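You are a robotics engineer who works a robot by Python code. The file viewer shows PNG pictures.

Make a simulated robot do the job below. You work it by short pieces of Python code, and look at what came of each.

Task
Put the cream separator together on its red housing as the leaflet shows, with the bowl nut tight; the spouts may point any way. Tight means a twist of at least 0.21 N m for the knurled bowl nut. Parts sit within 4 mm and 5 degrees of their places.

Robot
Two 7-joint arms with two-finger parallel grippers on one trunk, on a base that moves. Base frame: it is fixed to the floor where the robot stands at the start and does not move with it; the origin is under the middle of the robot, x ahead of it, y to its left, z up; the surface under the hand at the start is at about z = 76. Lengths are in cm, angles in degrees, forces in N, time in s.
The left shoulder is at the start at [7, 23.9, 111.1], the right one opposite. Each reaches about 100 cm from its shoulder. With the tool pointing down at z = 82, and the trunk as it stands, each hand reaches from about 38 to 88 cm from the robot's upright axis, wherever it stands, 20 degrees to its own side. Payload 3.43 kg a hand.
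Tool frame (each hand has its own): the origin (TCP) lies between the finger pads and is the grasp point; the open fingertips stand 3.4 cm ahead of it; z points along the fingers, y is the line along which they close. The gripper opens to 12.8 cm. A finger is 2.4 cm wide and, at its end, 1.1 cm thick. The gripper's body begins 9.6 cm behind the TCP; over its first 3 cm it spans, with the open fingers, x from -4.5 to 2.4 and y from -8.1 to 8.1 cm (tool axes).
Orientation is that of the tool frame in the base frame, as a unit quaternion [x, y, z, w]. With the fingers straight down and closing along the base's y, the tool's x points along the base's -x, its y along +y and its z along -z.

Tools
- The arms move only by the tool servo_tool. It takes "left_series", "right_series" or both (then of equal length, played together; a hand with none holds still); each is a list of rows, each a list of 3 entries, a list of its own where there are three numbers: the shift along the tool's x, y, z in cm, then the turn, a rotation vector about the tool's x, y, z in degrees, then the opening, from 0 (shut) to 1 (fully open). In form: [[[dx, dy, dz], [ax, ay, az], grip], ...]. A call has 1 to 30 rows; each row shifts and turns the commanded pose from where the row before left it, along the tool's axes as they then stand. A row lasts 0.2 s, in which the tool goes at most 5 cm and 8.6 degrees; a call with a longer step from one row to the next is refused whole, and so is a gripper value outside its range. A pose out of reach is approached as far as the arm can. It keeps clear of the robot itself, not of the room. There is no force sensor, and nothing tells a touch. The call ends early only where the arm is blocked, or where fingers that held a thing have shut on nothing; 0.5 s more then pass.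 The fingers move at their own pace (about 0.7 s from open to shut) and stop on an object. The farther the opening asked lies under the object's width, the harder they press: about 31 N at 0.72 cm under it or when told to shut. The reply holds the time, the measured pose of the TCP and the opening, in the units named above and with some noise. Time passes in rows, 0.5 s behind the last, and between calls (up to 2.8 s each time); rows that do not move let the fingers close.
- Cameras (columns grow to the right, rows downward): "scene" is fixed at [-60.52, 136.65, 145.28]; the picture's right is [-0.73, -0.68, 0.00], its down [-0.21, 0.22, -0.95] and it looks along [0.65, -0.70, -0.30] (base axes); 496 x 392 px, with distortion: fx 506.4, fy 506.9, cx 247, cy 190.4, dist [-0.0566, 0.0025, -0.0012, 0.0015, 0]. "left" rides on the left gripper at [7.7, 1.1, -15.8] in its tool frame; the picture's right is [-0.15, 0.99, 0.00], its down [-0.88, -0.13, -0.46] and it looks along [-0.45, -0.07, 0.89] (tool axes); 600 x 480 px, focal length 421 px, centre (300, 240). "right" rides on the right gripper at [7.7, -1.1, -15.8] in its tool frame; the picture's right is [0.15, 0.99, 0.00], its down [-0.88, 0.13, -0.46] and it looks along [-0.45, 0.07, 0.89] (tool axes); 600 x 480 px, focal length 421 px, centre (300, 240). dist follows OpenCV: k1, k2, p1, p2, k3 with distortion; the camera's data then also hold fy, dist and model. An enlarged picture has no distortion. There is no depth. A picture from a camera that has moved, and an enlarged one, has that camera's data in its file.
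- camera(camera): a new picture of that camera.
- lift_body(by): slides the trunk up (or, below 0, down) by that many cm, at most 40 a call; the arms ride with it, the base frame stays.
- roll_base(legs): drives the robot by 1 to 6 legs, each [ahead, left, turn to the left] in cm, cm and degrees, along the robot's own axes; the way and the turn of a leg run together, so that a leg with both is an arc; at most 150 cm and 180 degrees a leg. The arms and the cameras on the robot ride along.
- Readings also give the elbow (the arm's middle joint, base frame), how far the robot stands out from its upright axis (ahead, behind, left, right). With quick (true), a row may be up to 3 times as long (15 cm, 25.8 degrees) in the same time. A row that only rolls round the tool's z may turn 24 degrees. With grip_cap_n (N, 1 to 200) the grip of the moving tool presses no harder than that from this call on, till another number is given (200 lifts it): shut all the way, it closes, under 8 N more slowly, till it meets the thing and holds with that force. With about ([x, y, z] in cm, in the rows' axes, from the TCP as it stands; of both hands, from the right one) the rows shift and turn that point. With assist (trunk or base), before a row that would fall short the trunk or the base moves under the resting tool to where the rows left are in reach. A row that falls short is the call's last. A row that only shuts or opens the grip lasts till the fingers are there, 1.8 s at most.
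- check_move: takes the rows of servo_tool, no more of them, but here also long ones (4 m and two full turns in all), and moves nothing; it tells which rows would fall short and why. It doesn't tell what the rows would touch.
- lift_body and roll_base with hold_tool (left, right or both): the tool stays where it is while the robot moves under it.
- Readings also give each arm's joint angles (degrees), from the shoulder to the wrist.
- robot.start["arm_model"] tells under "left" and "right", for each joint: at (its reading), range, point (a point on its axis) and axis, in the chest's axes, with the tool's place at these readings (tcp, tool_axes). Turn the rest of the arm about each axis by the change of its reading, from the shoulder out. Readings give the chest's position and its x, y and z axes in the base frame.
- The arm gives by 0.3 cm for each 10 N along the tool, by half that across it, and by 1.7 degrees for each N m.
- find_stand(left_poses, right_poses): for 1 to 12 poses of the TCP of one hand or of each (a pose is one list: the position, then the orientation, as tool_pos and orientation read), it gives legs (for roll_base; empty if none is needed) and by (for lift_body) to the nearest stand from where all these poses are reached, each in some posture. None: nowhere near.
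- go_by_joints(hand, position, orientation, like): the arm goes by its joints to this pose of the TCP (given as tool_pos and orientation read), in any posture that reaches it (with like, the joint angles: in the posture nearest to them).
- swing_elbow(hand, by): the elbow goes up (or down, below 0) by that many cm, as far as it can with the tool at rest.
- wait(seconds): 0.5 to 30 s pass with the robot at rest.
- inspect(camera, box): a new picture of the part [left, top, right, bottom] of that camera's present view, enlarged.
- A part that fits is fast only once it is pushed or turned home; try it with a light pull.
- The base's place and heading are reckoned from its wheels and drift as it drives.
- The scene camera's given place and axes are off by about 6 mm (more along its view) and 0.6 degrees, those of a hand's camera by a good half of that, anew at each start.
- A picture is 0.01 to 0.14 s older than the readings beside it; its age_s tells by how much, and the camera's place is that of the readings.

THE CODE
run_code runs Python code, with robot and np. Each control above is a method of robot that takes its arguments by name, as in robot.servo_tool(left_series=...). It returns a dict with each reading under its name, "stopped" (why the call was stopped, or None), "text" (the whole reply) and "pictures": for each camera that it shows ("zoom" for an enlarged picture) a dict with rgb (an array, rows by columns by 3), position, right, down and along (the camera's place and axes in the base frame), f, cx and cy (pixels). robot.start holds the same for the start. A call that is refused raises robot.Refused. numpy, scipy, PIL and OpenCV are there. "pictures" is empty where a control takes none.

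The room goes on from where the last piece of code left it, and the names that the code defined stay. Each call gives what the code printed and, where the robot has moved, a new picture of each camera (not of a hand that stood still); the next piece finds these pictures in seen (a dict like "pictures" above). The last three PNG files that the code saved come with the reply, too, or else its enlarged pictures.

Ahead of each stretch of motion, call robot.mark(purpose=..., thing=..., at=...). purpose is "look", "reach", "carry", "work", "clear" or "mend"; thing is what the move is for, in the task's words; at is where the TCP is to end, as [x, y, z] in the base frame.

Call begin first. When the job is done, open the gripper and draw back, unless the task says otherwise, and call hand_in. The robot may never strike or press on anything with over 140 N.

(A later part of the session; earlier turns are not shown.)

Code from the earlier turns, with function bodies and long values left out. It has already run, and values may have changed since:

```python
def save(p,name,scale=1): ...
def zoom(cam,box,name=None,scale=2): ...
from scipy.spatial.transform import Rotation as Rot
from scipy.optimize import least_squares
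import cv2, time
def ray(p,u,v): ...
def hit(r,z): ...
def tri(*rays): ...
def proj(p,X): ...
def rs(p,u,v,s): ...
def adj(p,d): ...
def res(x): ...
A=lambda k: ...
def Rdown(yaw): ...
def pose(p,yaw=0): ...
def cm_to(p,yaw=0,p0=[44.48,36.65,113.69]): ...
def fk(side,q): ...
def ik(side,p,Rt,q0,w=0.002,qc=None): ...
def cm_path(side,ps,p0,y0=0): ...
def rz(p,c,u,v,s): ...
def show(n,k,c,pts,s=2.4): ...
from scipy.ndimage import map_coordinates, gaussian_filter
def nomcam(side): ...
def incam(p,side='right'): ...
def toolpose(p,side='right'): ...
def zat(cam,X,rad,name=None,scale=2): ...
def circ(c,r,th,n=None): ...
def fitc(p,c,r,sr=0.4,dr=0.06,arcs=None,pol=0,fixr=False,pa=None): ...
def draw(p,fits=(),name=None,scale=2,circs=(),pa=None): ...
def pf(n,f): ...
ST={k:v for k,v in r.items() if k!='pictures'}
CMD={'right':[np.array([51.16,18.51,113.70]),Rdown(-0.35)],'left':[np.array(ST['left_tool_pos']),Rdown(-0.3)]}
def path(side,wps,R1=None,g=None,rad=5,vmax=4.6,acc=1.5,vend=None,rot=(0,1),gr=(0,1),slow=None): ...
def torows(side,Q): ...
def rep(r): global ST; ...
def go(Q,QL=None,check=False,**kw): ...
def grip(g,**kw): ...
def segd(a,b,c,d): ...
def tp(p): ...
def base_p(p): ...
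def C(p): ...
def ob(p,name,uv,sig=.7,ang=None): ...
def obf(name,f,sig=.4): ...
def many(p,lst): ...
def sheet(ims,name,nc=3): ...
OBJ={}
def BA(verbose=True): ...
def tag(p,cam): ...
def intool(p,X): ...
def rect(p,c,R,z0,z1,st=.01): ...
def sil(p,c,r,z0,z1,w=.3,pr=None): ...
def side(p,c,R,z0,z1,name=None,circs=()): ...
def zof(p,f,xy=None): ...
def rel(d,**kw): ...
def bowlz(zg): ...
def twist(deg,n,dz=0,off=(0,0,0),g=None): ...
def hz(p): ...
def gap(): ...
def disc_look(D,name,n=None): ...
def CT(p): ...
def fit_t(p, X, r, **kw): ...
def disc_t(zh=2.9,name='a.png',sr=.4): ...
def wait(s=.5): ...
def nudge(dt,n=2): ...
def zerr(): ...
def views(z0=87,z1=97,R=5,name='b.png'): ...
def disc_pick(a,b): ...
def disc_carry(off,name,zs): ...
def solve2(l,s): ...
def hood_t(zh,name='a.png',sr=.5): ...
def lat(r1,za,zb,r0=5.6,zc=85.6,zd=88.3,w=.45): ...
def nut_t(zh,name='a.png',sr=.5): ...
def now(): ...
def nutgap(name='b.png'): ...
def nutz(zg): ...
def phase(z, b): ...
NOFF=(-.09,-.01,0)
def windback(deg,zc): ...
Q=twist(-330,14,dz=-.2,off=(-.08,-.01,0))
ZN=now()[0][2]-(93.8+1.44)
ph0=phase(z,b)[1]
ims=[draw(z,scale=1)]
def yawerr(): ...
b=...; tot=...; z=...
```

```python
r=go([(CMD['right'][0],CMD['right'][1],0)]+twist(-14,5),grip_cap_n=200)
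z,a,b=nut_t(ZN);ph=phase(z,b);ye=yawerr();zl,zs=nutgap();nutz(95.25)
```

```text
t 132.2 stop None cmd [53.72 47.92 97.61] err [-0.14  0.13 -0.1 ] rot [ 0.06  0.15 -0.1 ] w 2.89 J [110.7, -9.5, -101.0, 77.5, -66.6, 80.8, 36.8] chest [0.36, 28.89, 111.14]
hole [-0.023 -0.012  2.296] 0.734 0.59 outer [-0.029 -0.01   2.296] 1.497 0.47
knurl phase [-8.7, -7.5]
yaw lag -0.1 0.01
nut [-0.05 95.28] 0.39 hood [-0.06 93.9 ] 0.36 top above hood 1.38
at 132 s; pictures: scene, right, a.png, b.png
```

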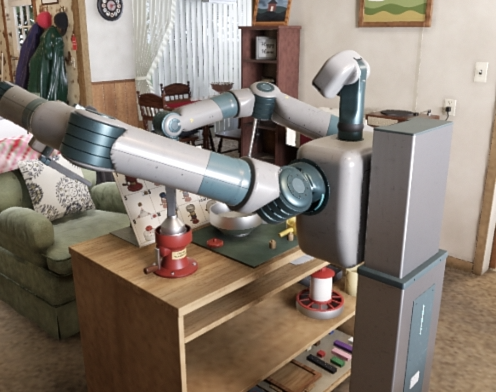

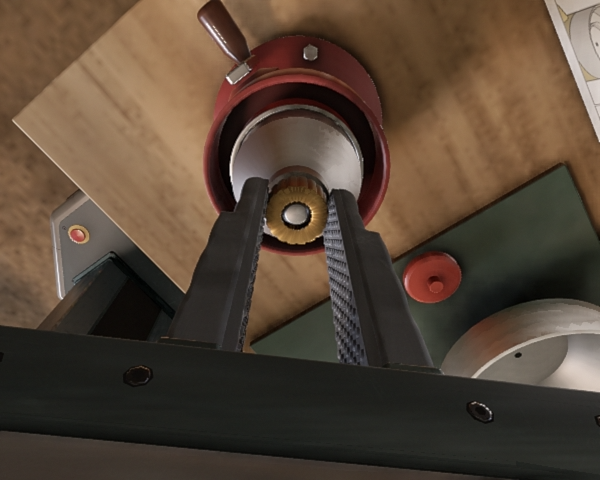

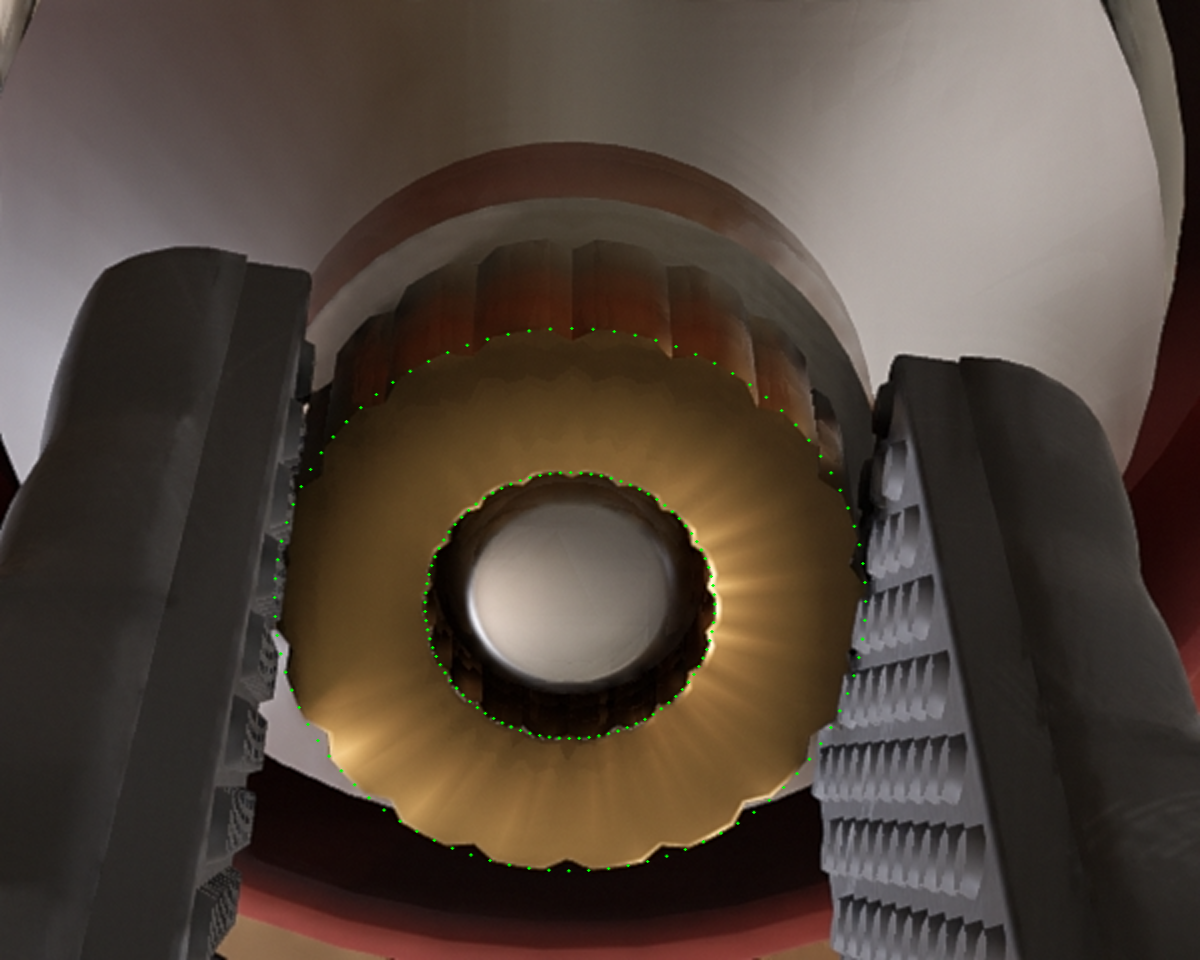

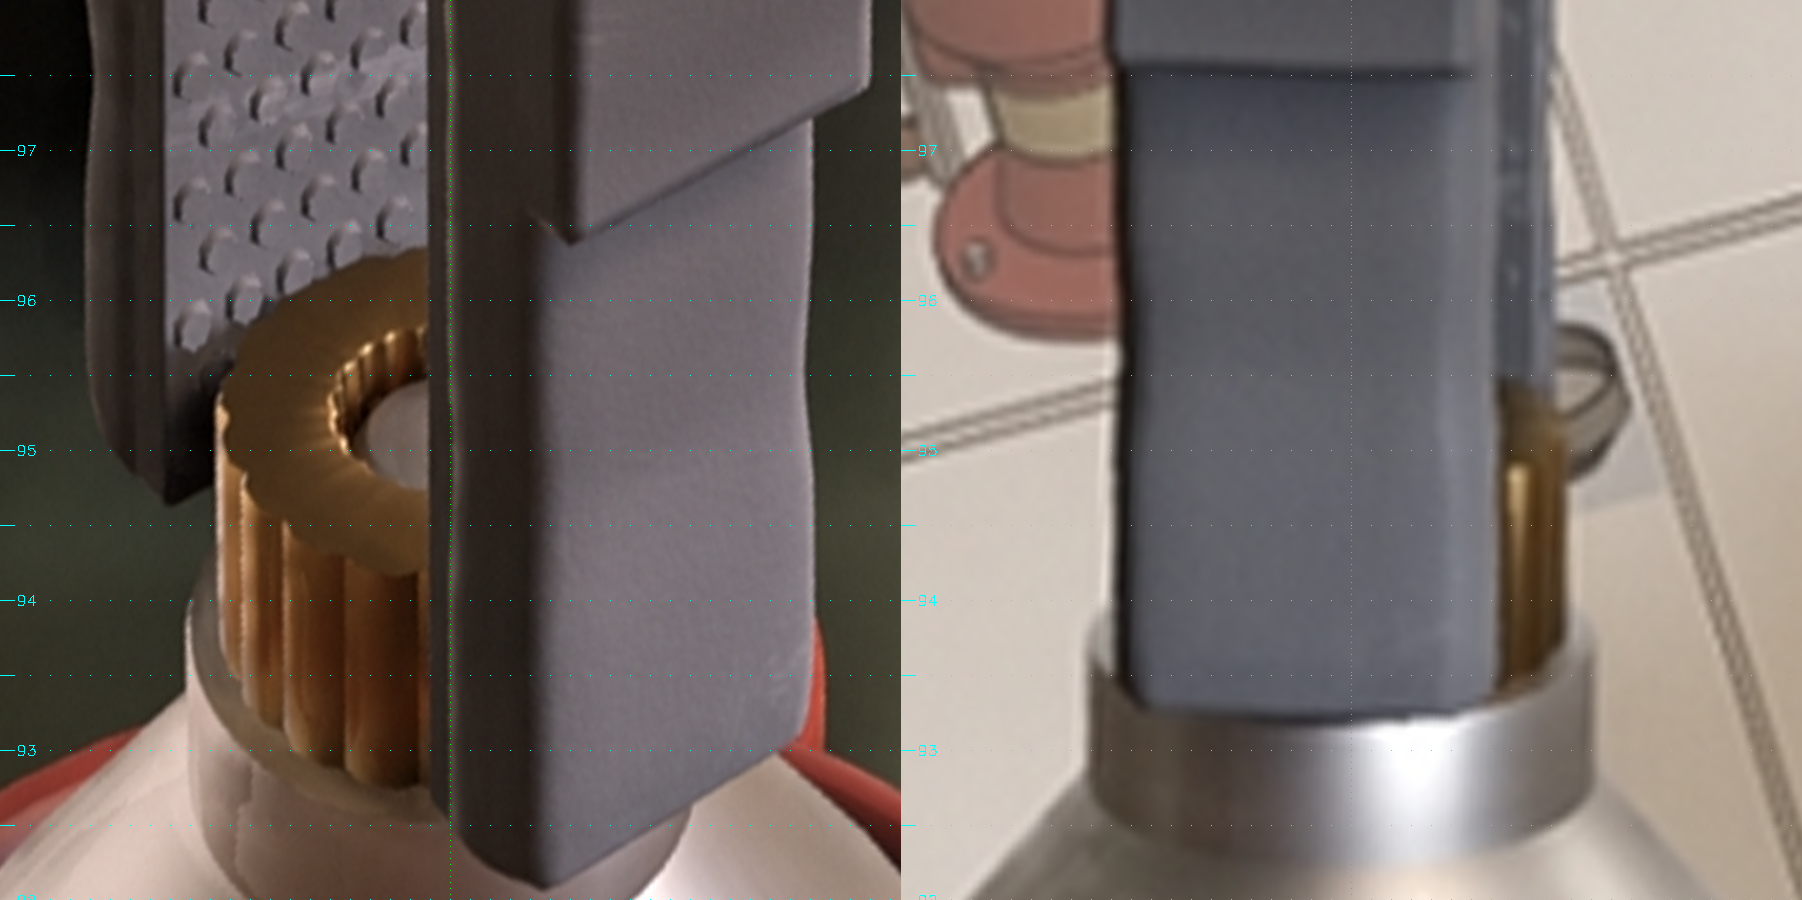

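```python
p_a=tag(robot.camera(camera='right')['pictures']['right'],'r');Ja=ST['right_joint angles']
robot.mark(purpose='clear',thing='bowl nut',at=[53.7,47.9,102])
r=grip(5/12.8);yawerr()
p_b=tag(robot.camera(camera='right')['pictures']['right'],'r')
def camrot(p_a,p_b):
    ga,gb=[cv2.cvtColor(np.ascontiguousarray(p['rgb']).astype(np.uint8),cv2.COLOR_RGB2GRAY) for p in (p_a,p_b)]
    m=np.zeros_like(ga);m[:330,420:]=255;m[:150,:190]=255
    A_=cv2.goodFeaturesToTrack(ga,200,.01,6,mask=m);B_,s_,_=cv2.calcOpticalFlowPyrLK(ga,gb,A_,None)
    A_,B_=A_[s_[:,0]>0,0],B_[s_[:,0]>0,0];pa=CT(p_a)
    XA=np.array([hit(ray(pa,*u),20.5)[:2] for u in A_]);XB=np.array([hit(ray(pa,*u),20.5)[:2] for u in B_])
    s=least_squares(lambda x:(XA*(1+x[3])+np.radians(x[2])*XA[:,::-1]*[-1,1]+x[:2]-XB).ravel(),np.zeros(4),loss='cauchy',f_scale=.02);print(len(XA),s.x)
camrot(p_a,p_b);zl,zs=nutgap()
```

```text
t 132.9 stop None cmd [53.72 47.92 97.61] err [-0.1  -0.01 -0.17] rot [-0.09  0.21 -0.2 ] w 4.99 J [110.7, -9.4, -101.1, 77.5, -66.5, 80.9, 36.8] chest [0.39, 28.87, 111.13]
yaw lag -0.2 0.0
83 [ 0.095 -0.142 -0.147 -0.   ]
at 133 s; pictures: scene, right, b.png
```

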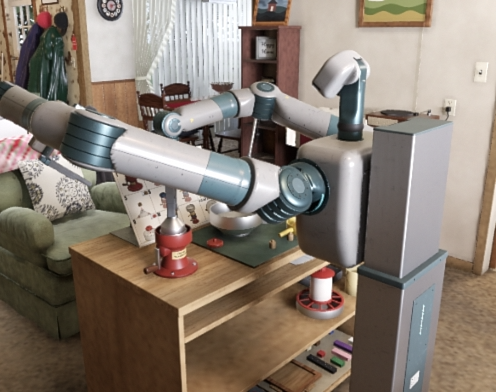

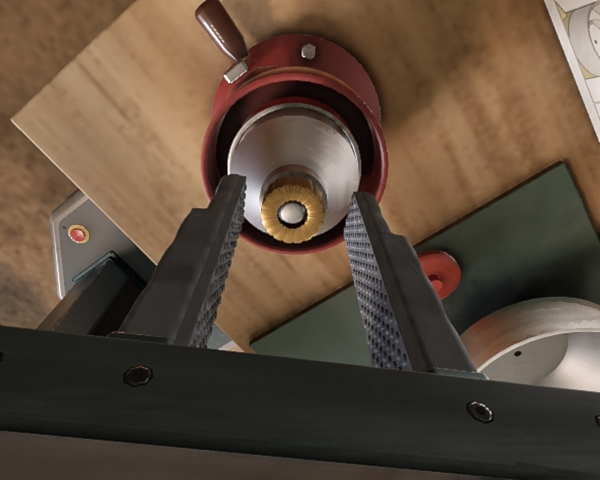

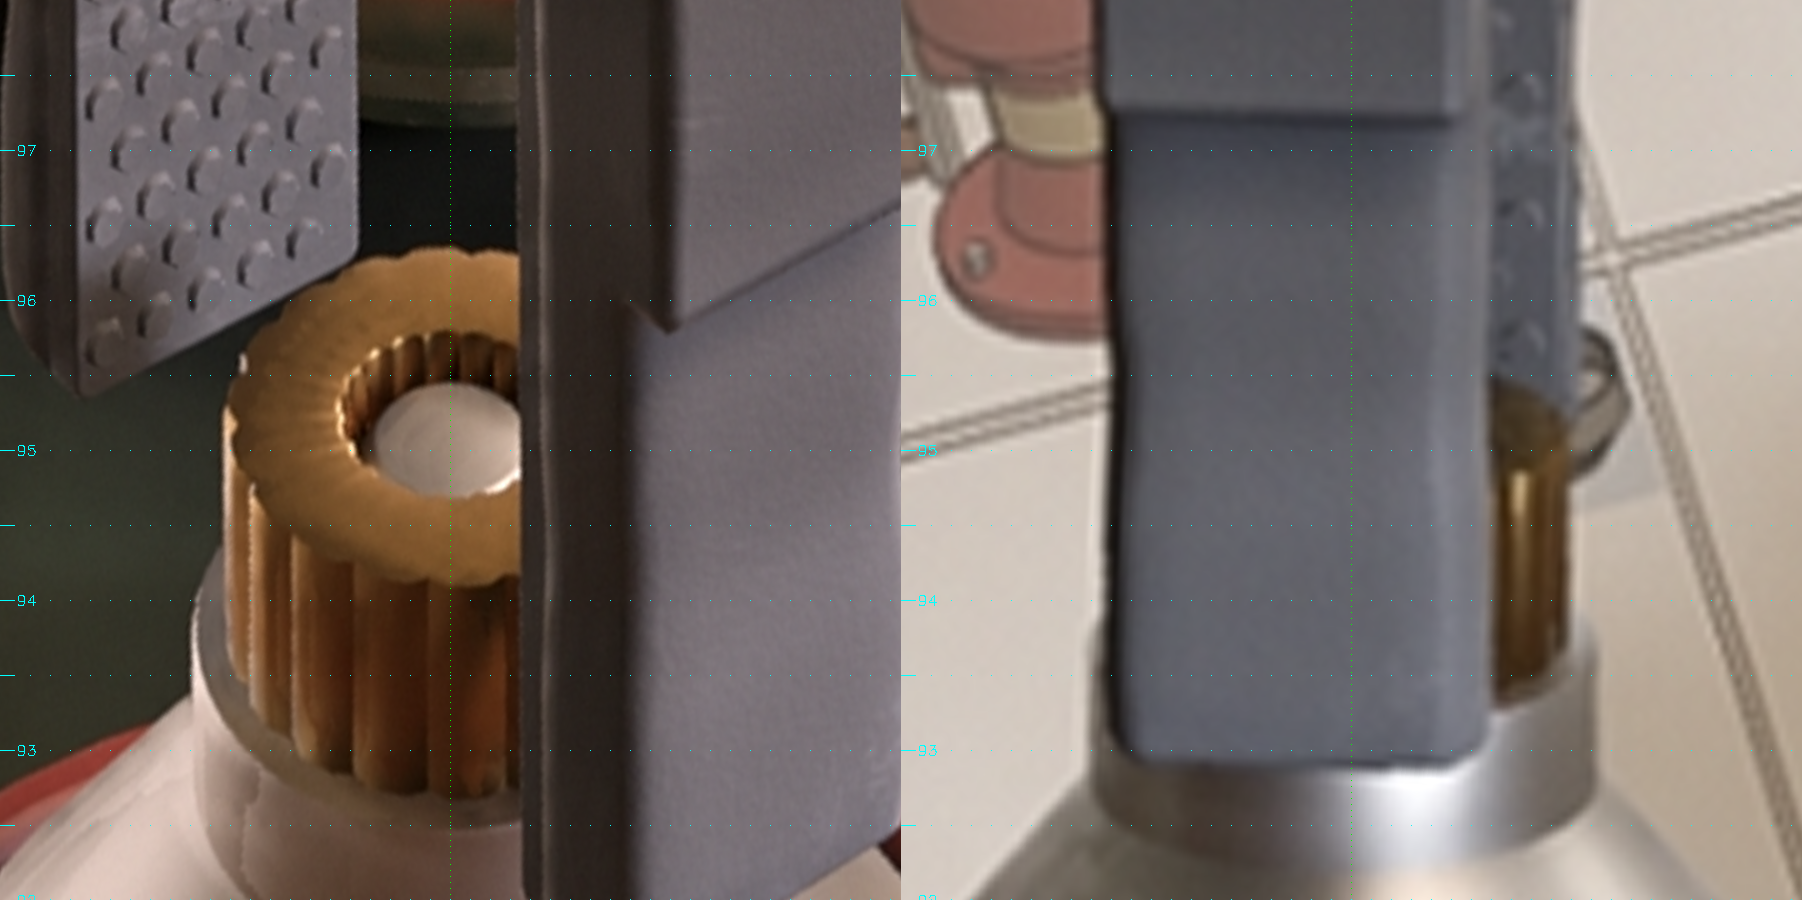

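```python
D=np.array(OBJ['U'])+[.15,-.05]
robot.mark(purpose='reach',thing='blue spout',at=[*map(float,D),81.3])
Q=path('right',[[*CMD['right'][0][:2],103],[*D,98],[*D,85.6]],Rdown(-70),g=1,rad=[3,8],vend=(.8,.8),rot=(.08,.8),gr=(.1,.6))
assert go(Q,check=True);r=go(Q)
def ring_t(zt,rh,zr,name='a.png',sr=.6,pol=1):
    z=tag(zoom('right',[130,60,470,332]),'r')
    a=fit_t(z,[0,0,zt],rh,sr=sr,dr=.08,pol=pol);b=fit_t(z,[*a['c'][:2],zr],5.6,sr=.25,dr=.06,arcs=[(105,255),(-75,-50),(50,75)])
    print('inner',a['c'],round(a['r'],3),round(a['inl'],2),'outer',b['c'],round(b['r'],3),round(b['inl'],2));draw(z,[a,b],name);return z,a,b
zt=now()[0][2];z,a,b=ring_t(zt-81.14,2.88,zt-80.6);zl,zs=views(86,97,5.5)
```

```text
23 every row is in reach
t 138.8 stop None cmd [ 54.14 -24.33  85.6 ] err [-0.11 -0.04 -0.05] rot [0.  0.  0.2] w 12.67 J [99.7, 73.1, -105.4, 98.8, -88.3, 83.4, -85.2] chest [0.13, 28.71, 111.19]
inner [ 0.061 -0.001  4.343] 2.886 1.0 outer [ 0.013 -0.002  4.883] 5.615 1.0
at 139 s; pictures: scene, right, a.png, b.png
```

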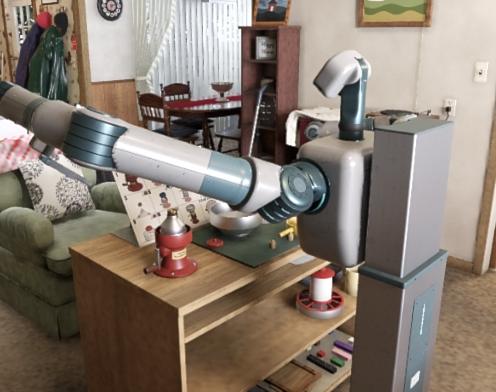

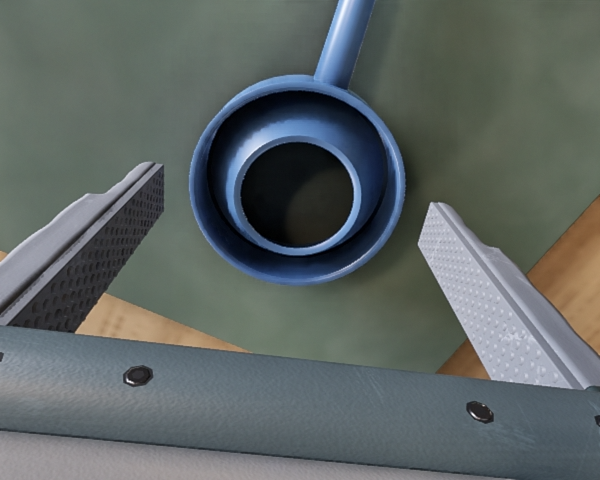

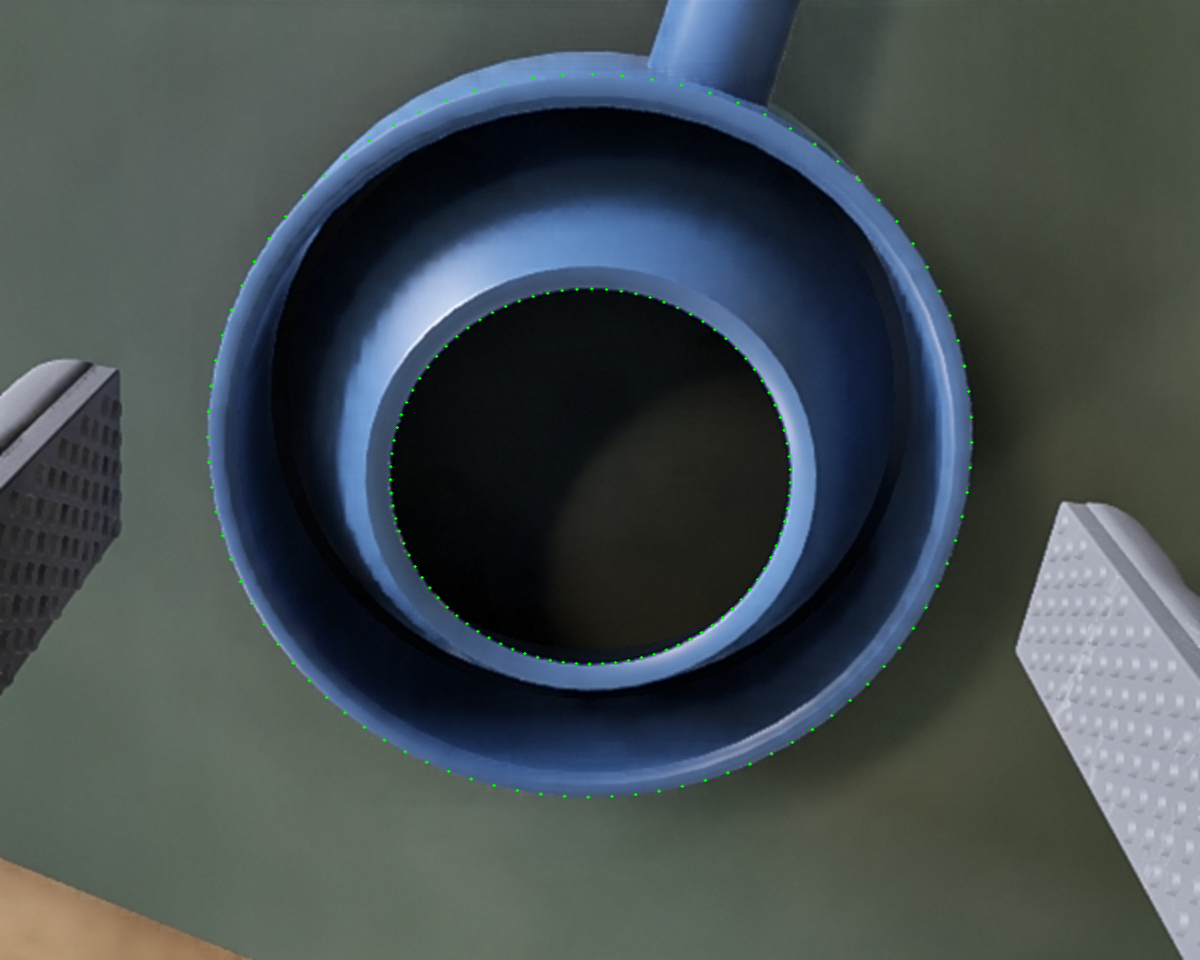

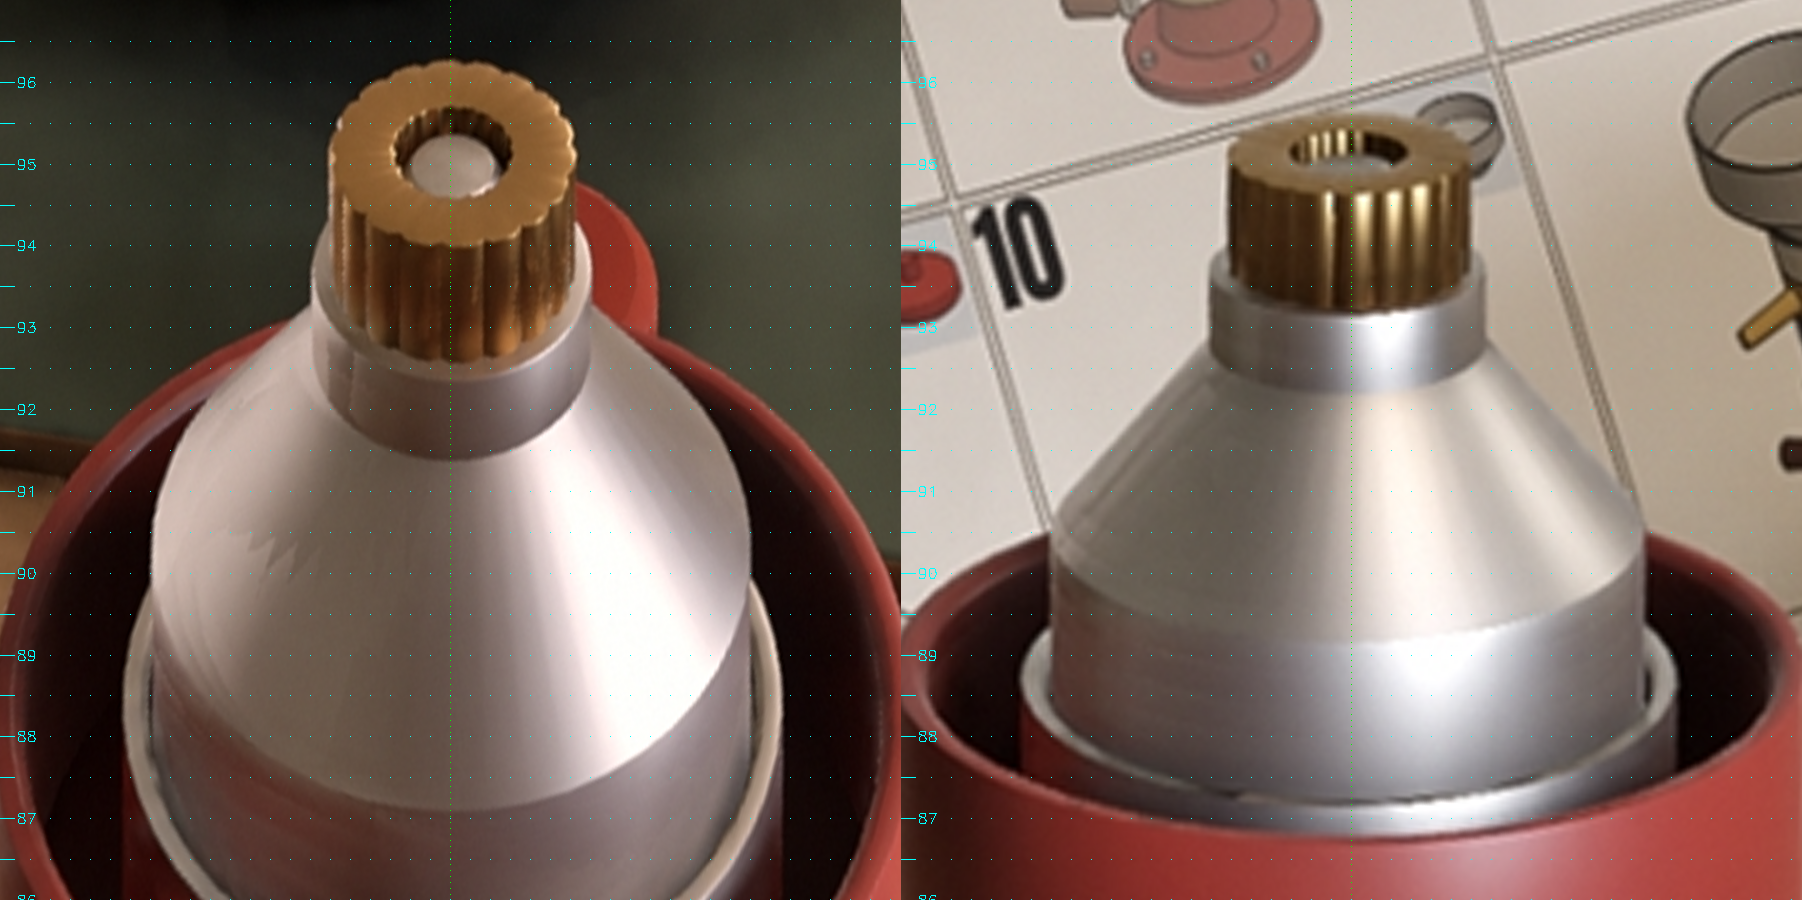

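```python
r=go(rel([0,0,-4.2],vmax=1.6));r=grip(0);assert 10.8<r['right_width']<11.4
zt=now()[0][2];ZU=zt;z,a,b=ring_t(zt-81.14,2.88,zt-80.7,None)
off=a['c'][:2];R1=Rdown(-20);HC=np.array([53.57,47.83]);T=HC-R1.apply([*off,0])[:2];p=CMD['right'][0]
robot.mark(purpose='carry',thing='blue spout',at=[float(T[0]),float(T[1]),92.9])
Q=path('right',[[*p[:2],101],[*T,104.5],[*T,94.7]],R1,rad=[9,2.5],slow=(.5,.8),vend=(1,.8),rot=(.15,.8))
assert go(Q,check=True);r=go(Q)
z,a,b=ring_t(ZU-81.14,2.88,ZU-80.7);zl,zs=views(84,99,7.5)
```

```text
t 140.2 stop None cmd [ 54.14 -24.33  81.4 ] err [-0.02  0.1  -0.15] rot [0.  0.  0.2] w 12.67 J [95.2, 72.4, -106.3, 97.9, -90.1, 78.4, -85.2] chest [0.13, 28.71, 111.19]
t 141.2 stop None cmd [ 54.14 -24.33  81.4 ] err [ 0.01  0.09 -0.19] rot [-0.03  0.16  0.2 ] w 11.05 J [95.1, 72.4, -106.2, 97.8, -90.1, 78.4, -85.2] chest [0.14, 28.7, 111.19]
inner [ 0.102 -0.025  0.045] 2.881 1.0 outer [ 0.089 -0.026  0.485] 5.57 0.83
26 every row is in reach
t 147.6 stop None cmd [53.67 47.82 94.7 ] err [ 0.02  0.15 -0.15] rot [-0.02 -0.11 -0.04] w 11.05 J [103.3, -8.9, -95.6, 78.5, -75.8, 85.3, -74.1] chest [0.33, 29.13, 111.16]
inner [ 0.103 -0.026  0.045] 2.886 0.95 outer [ 0.086 -0.017  0.485] 5.555 0.88
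at 148 s; pictures: scene, right, a.png, b.png
```

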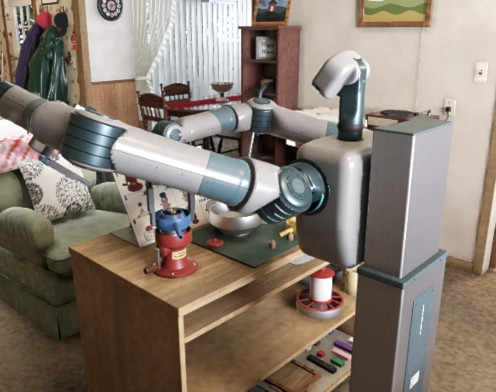

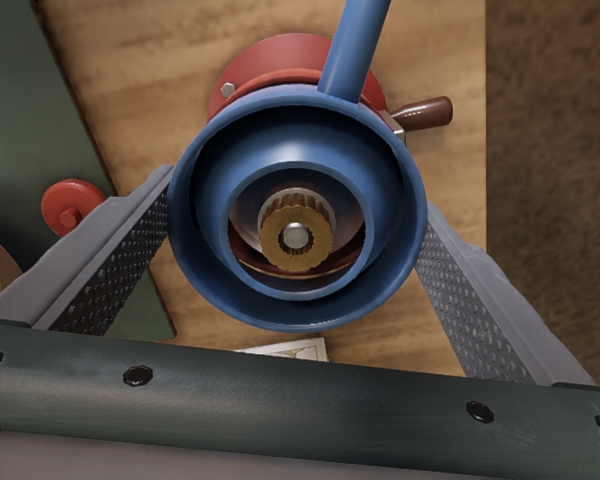

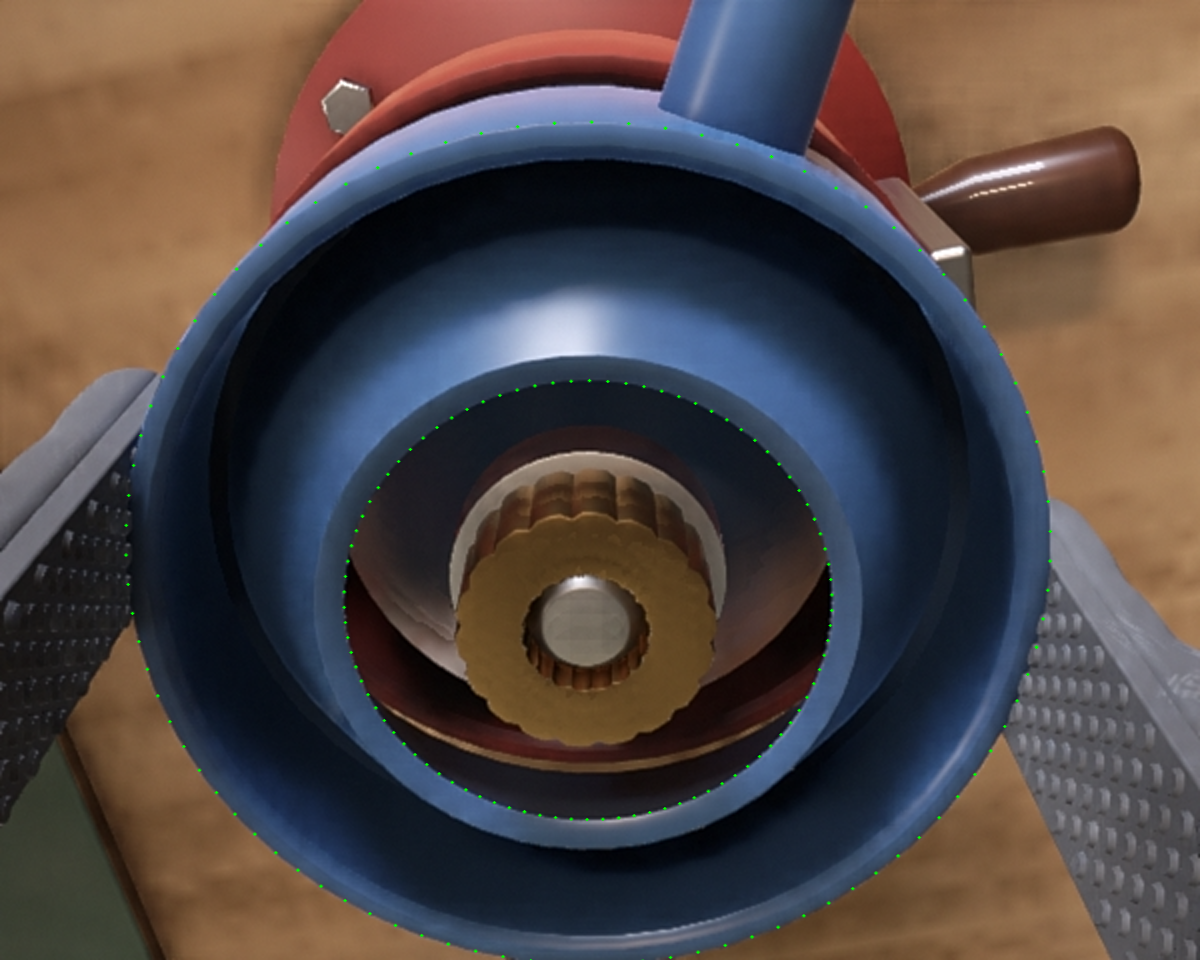

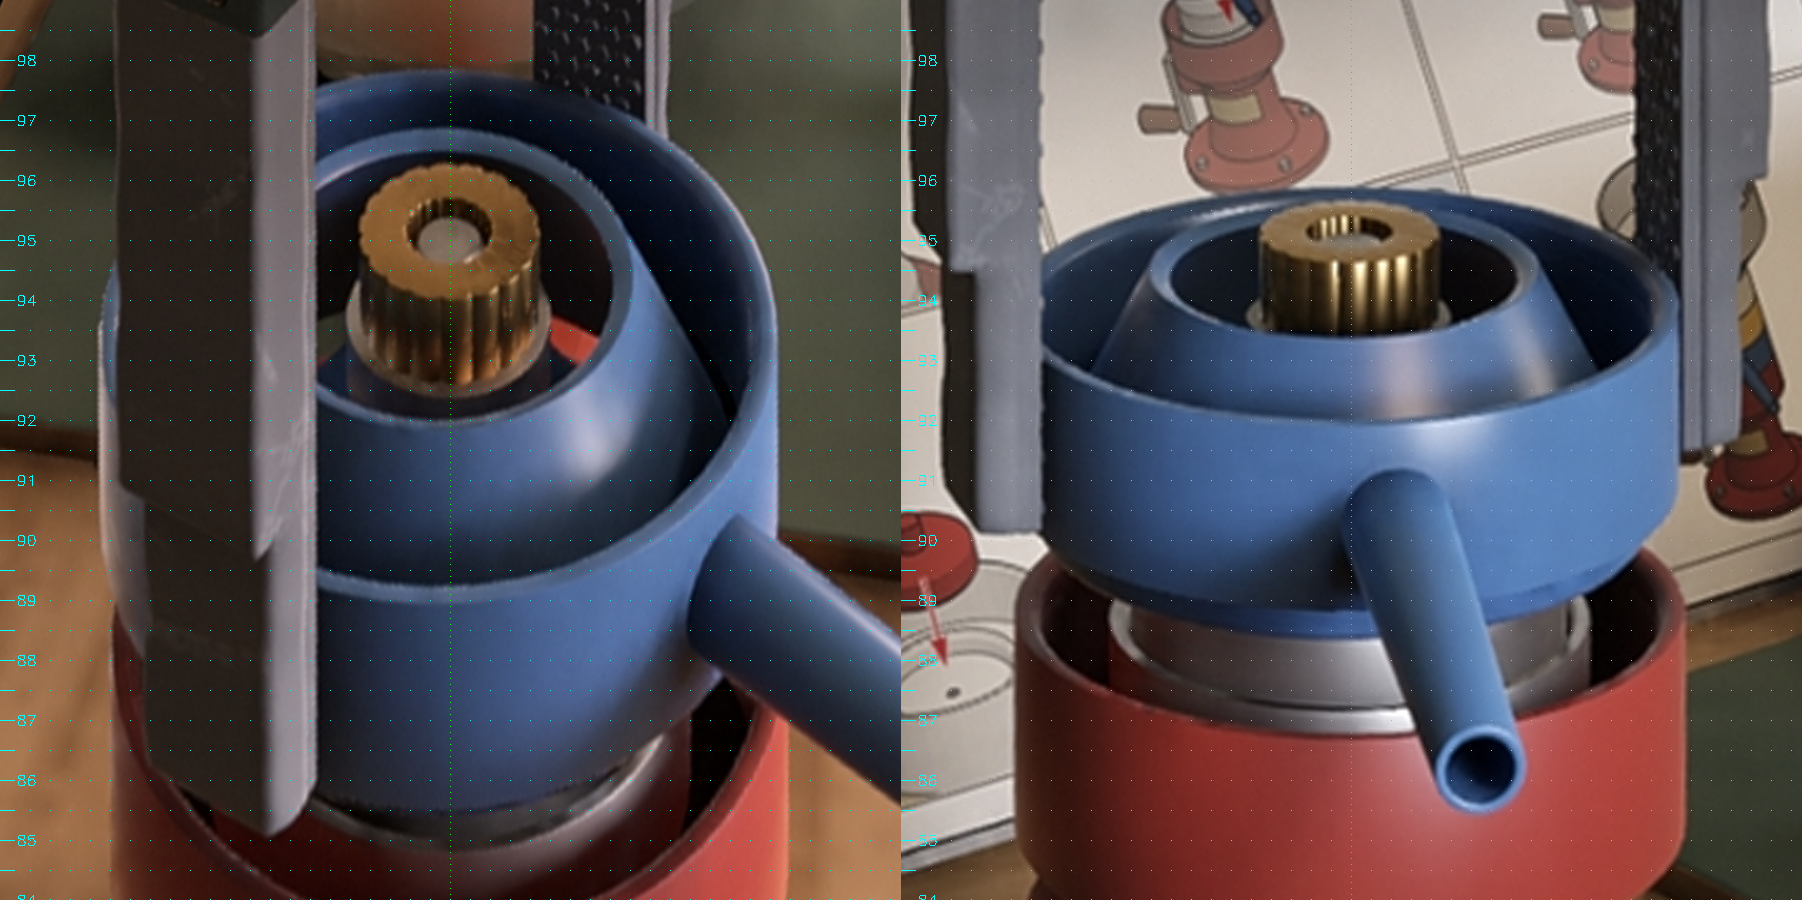

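```python
e=solve2(-.19,-.125);p=CMD['right'][0]
r=go(path('right',[p+[-e[0],-e[1],-.6],p+[-e[0],-e[1],-2.05]],vmax=.5,rad=.2))
z,a,b=ring_t(ZU-81.14,2.88,ZU-80.7,None);zl,zs=views(84,99,7.5)
```

```text
t 149.1 stop None cmd [53.48 47.81 92.65] err [-0.05 -0.01 -0.03] rot [-0.02 -0.11 -0.04] w 11.05 J [101.9, -8.7, -96.7, 79.8, -77.2, 83.7, -73.0] chest [0.35, 29.15, 111.15]
inner [ 0.097 -0.028  0.045] 2.887 0.8 outer [ 0.082 -0.016  0.485] 5.555 0.88
at 149 s; pictures: scene, right, b.png
```

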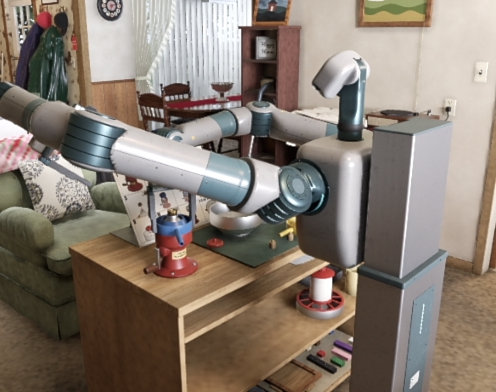

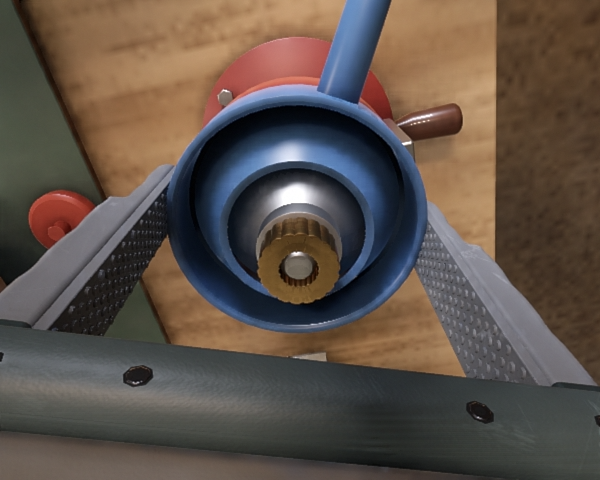

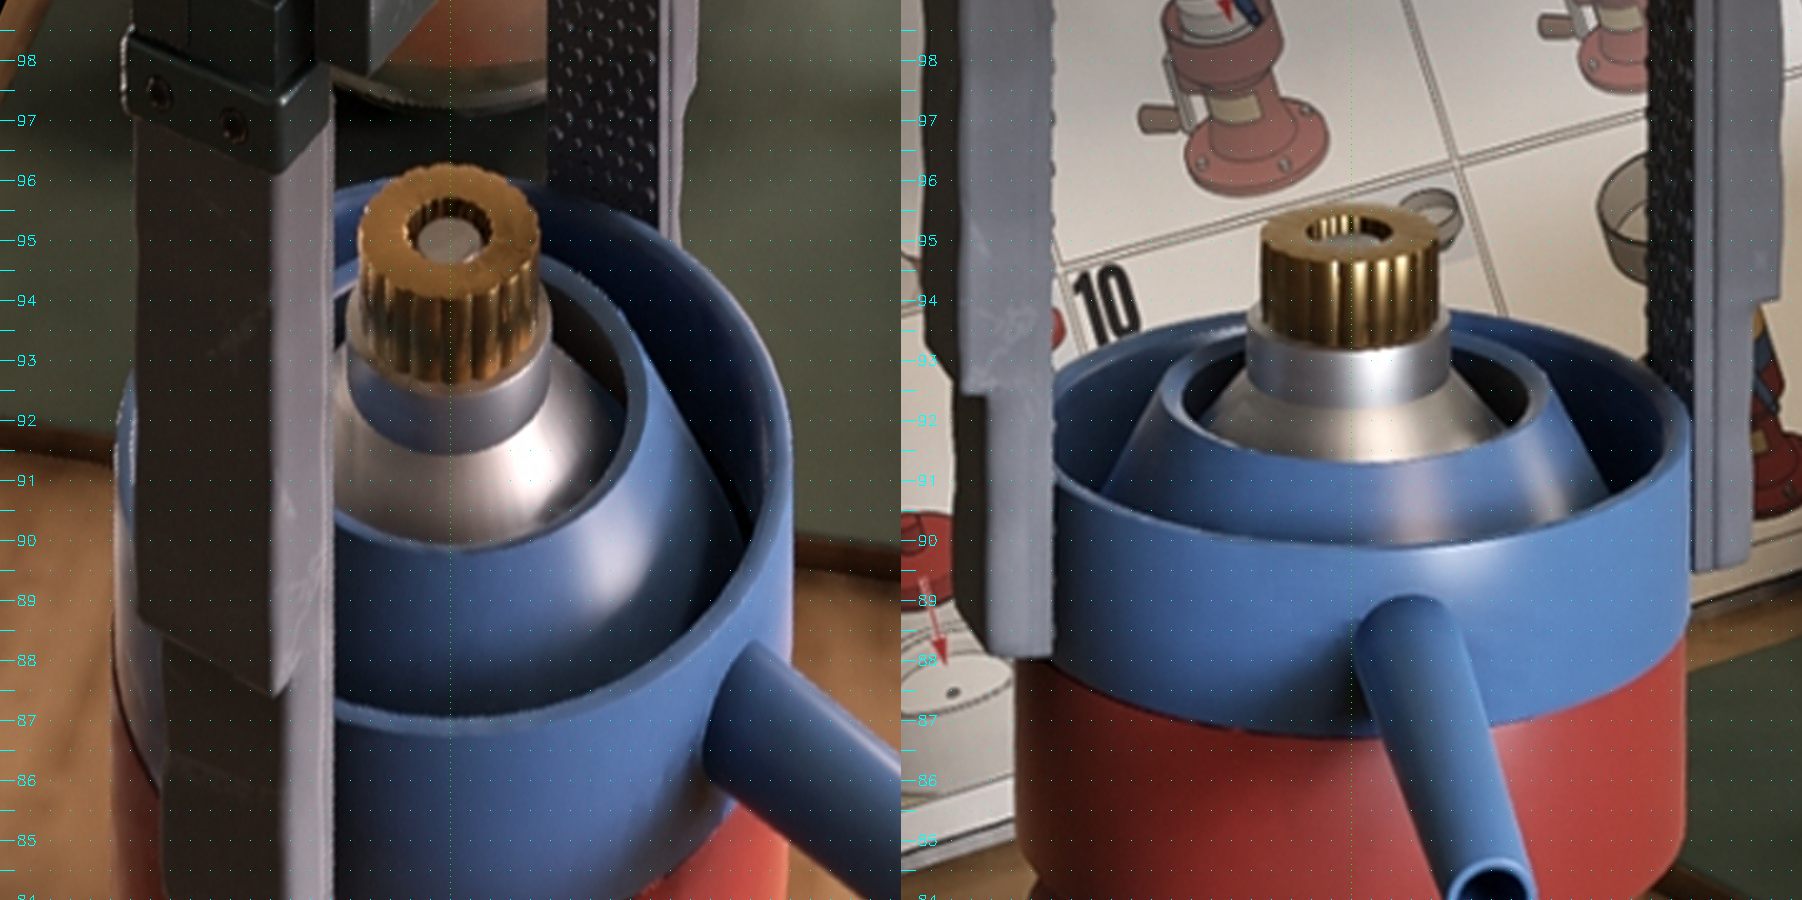

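```python
r=go(rel([0,0,-.3],vmax=.3));print('zerr',zerr())
robot.mark(purpose='clear',thing='blue spout',at=[53.5,47.8,101])
r=grip(1)
D=np.array(OBJ['Y'])+[.15,-.03]
robot.mark(purpose='reach',thing='yellow spout',at=[*map(float,D),81.3])
Q=path('right',[[*CMD['right'][0][:2],102.5],[*D,98],[*D,85.6]],Rdown(-55),rad=[3,8],vend=(.8,.8),rot=(.2,.8))
assert go(Q,check=True);r=go(Q)
zt=now()[0][2];z,a,b=ring_t(zt-80.32,2.08,zt-80.7);zl,zs=views(84,99,7.5)
```

```text
t 149.7 stop None cmd [53.48 47.81 92.35] err [-0.05  0.    0.26] rot [-0.02 -0.11 -0.04] w 11.05 J [101.8, -8.8, -96.7, 79.7, -77.2, 83.8, -73.1] chest [0.32, 29.17, 111.17]
zerr 0.2599999999999909
t 150.5 stop None cmd [53.48 47.81 92.35] err [-0.19  0.08 -0.25] rot [-0.23  0.04 -0.15] w 12.8 J [101.6, -8.7, -97.0, 80.0, -77.4, 83.6, -72.9] chest [0.3, 29.11, 111.15]
19 every row is in reach
t 155.2 stop None cmd [42.15 -1.84 85.6 ] err [-0.08 -0.24 -0.09] rot [-0.2   0.11  0.08] w 12.8 J [101.2, 63.9, -106.9, 136.1, -91.6, 81.9, -53.6] chest [0.16, 28.85, 110.96]
inner [0.356 0.057 5.177] 2.086 1.0 outer [0.359 0.059 4.797] 5.556 1.0
at 155 s; pictures: scene, right, a.png, b.png
```

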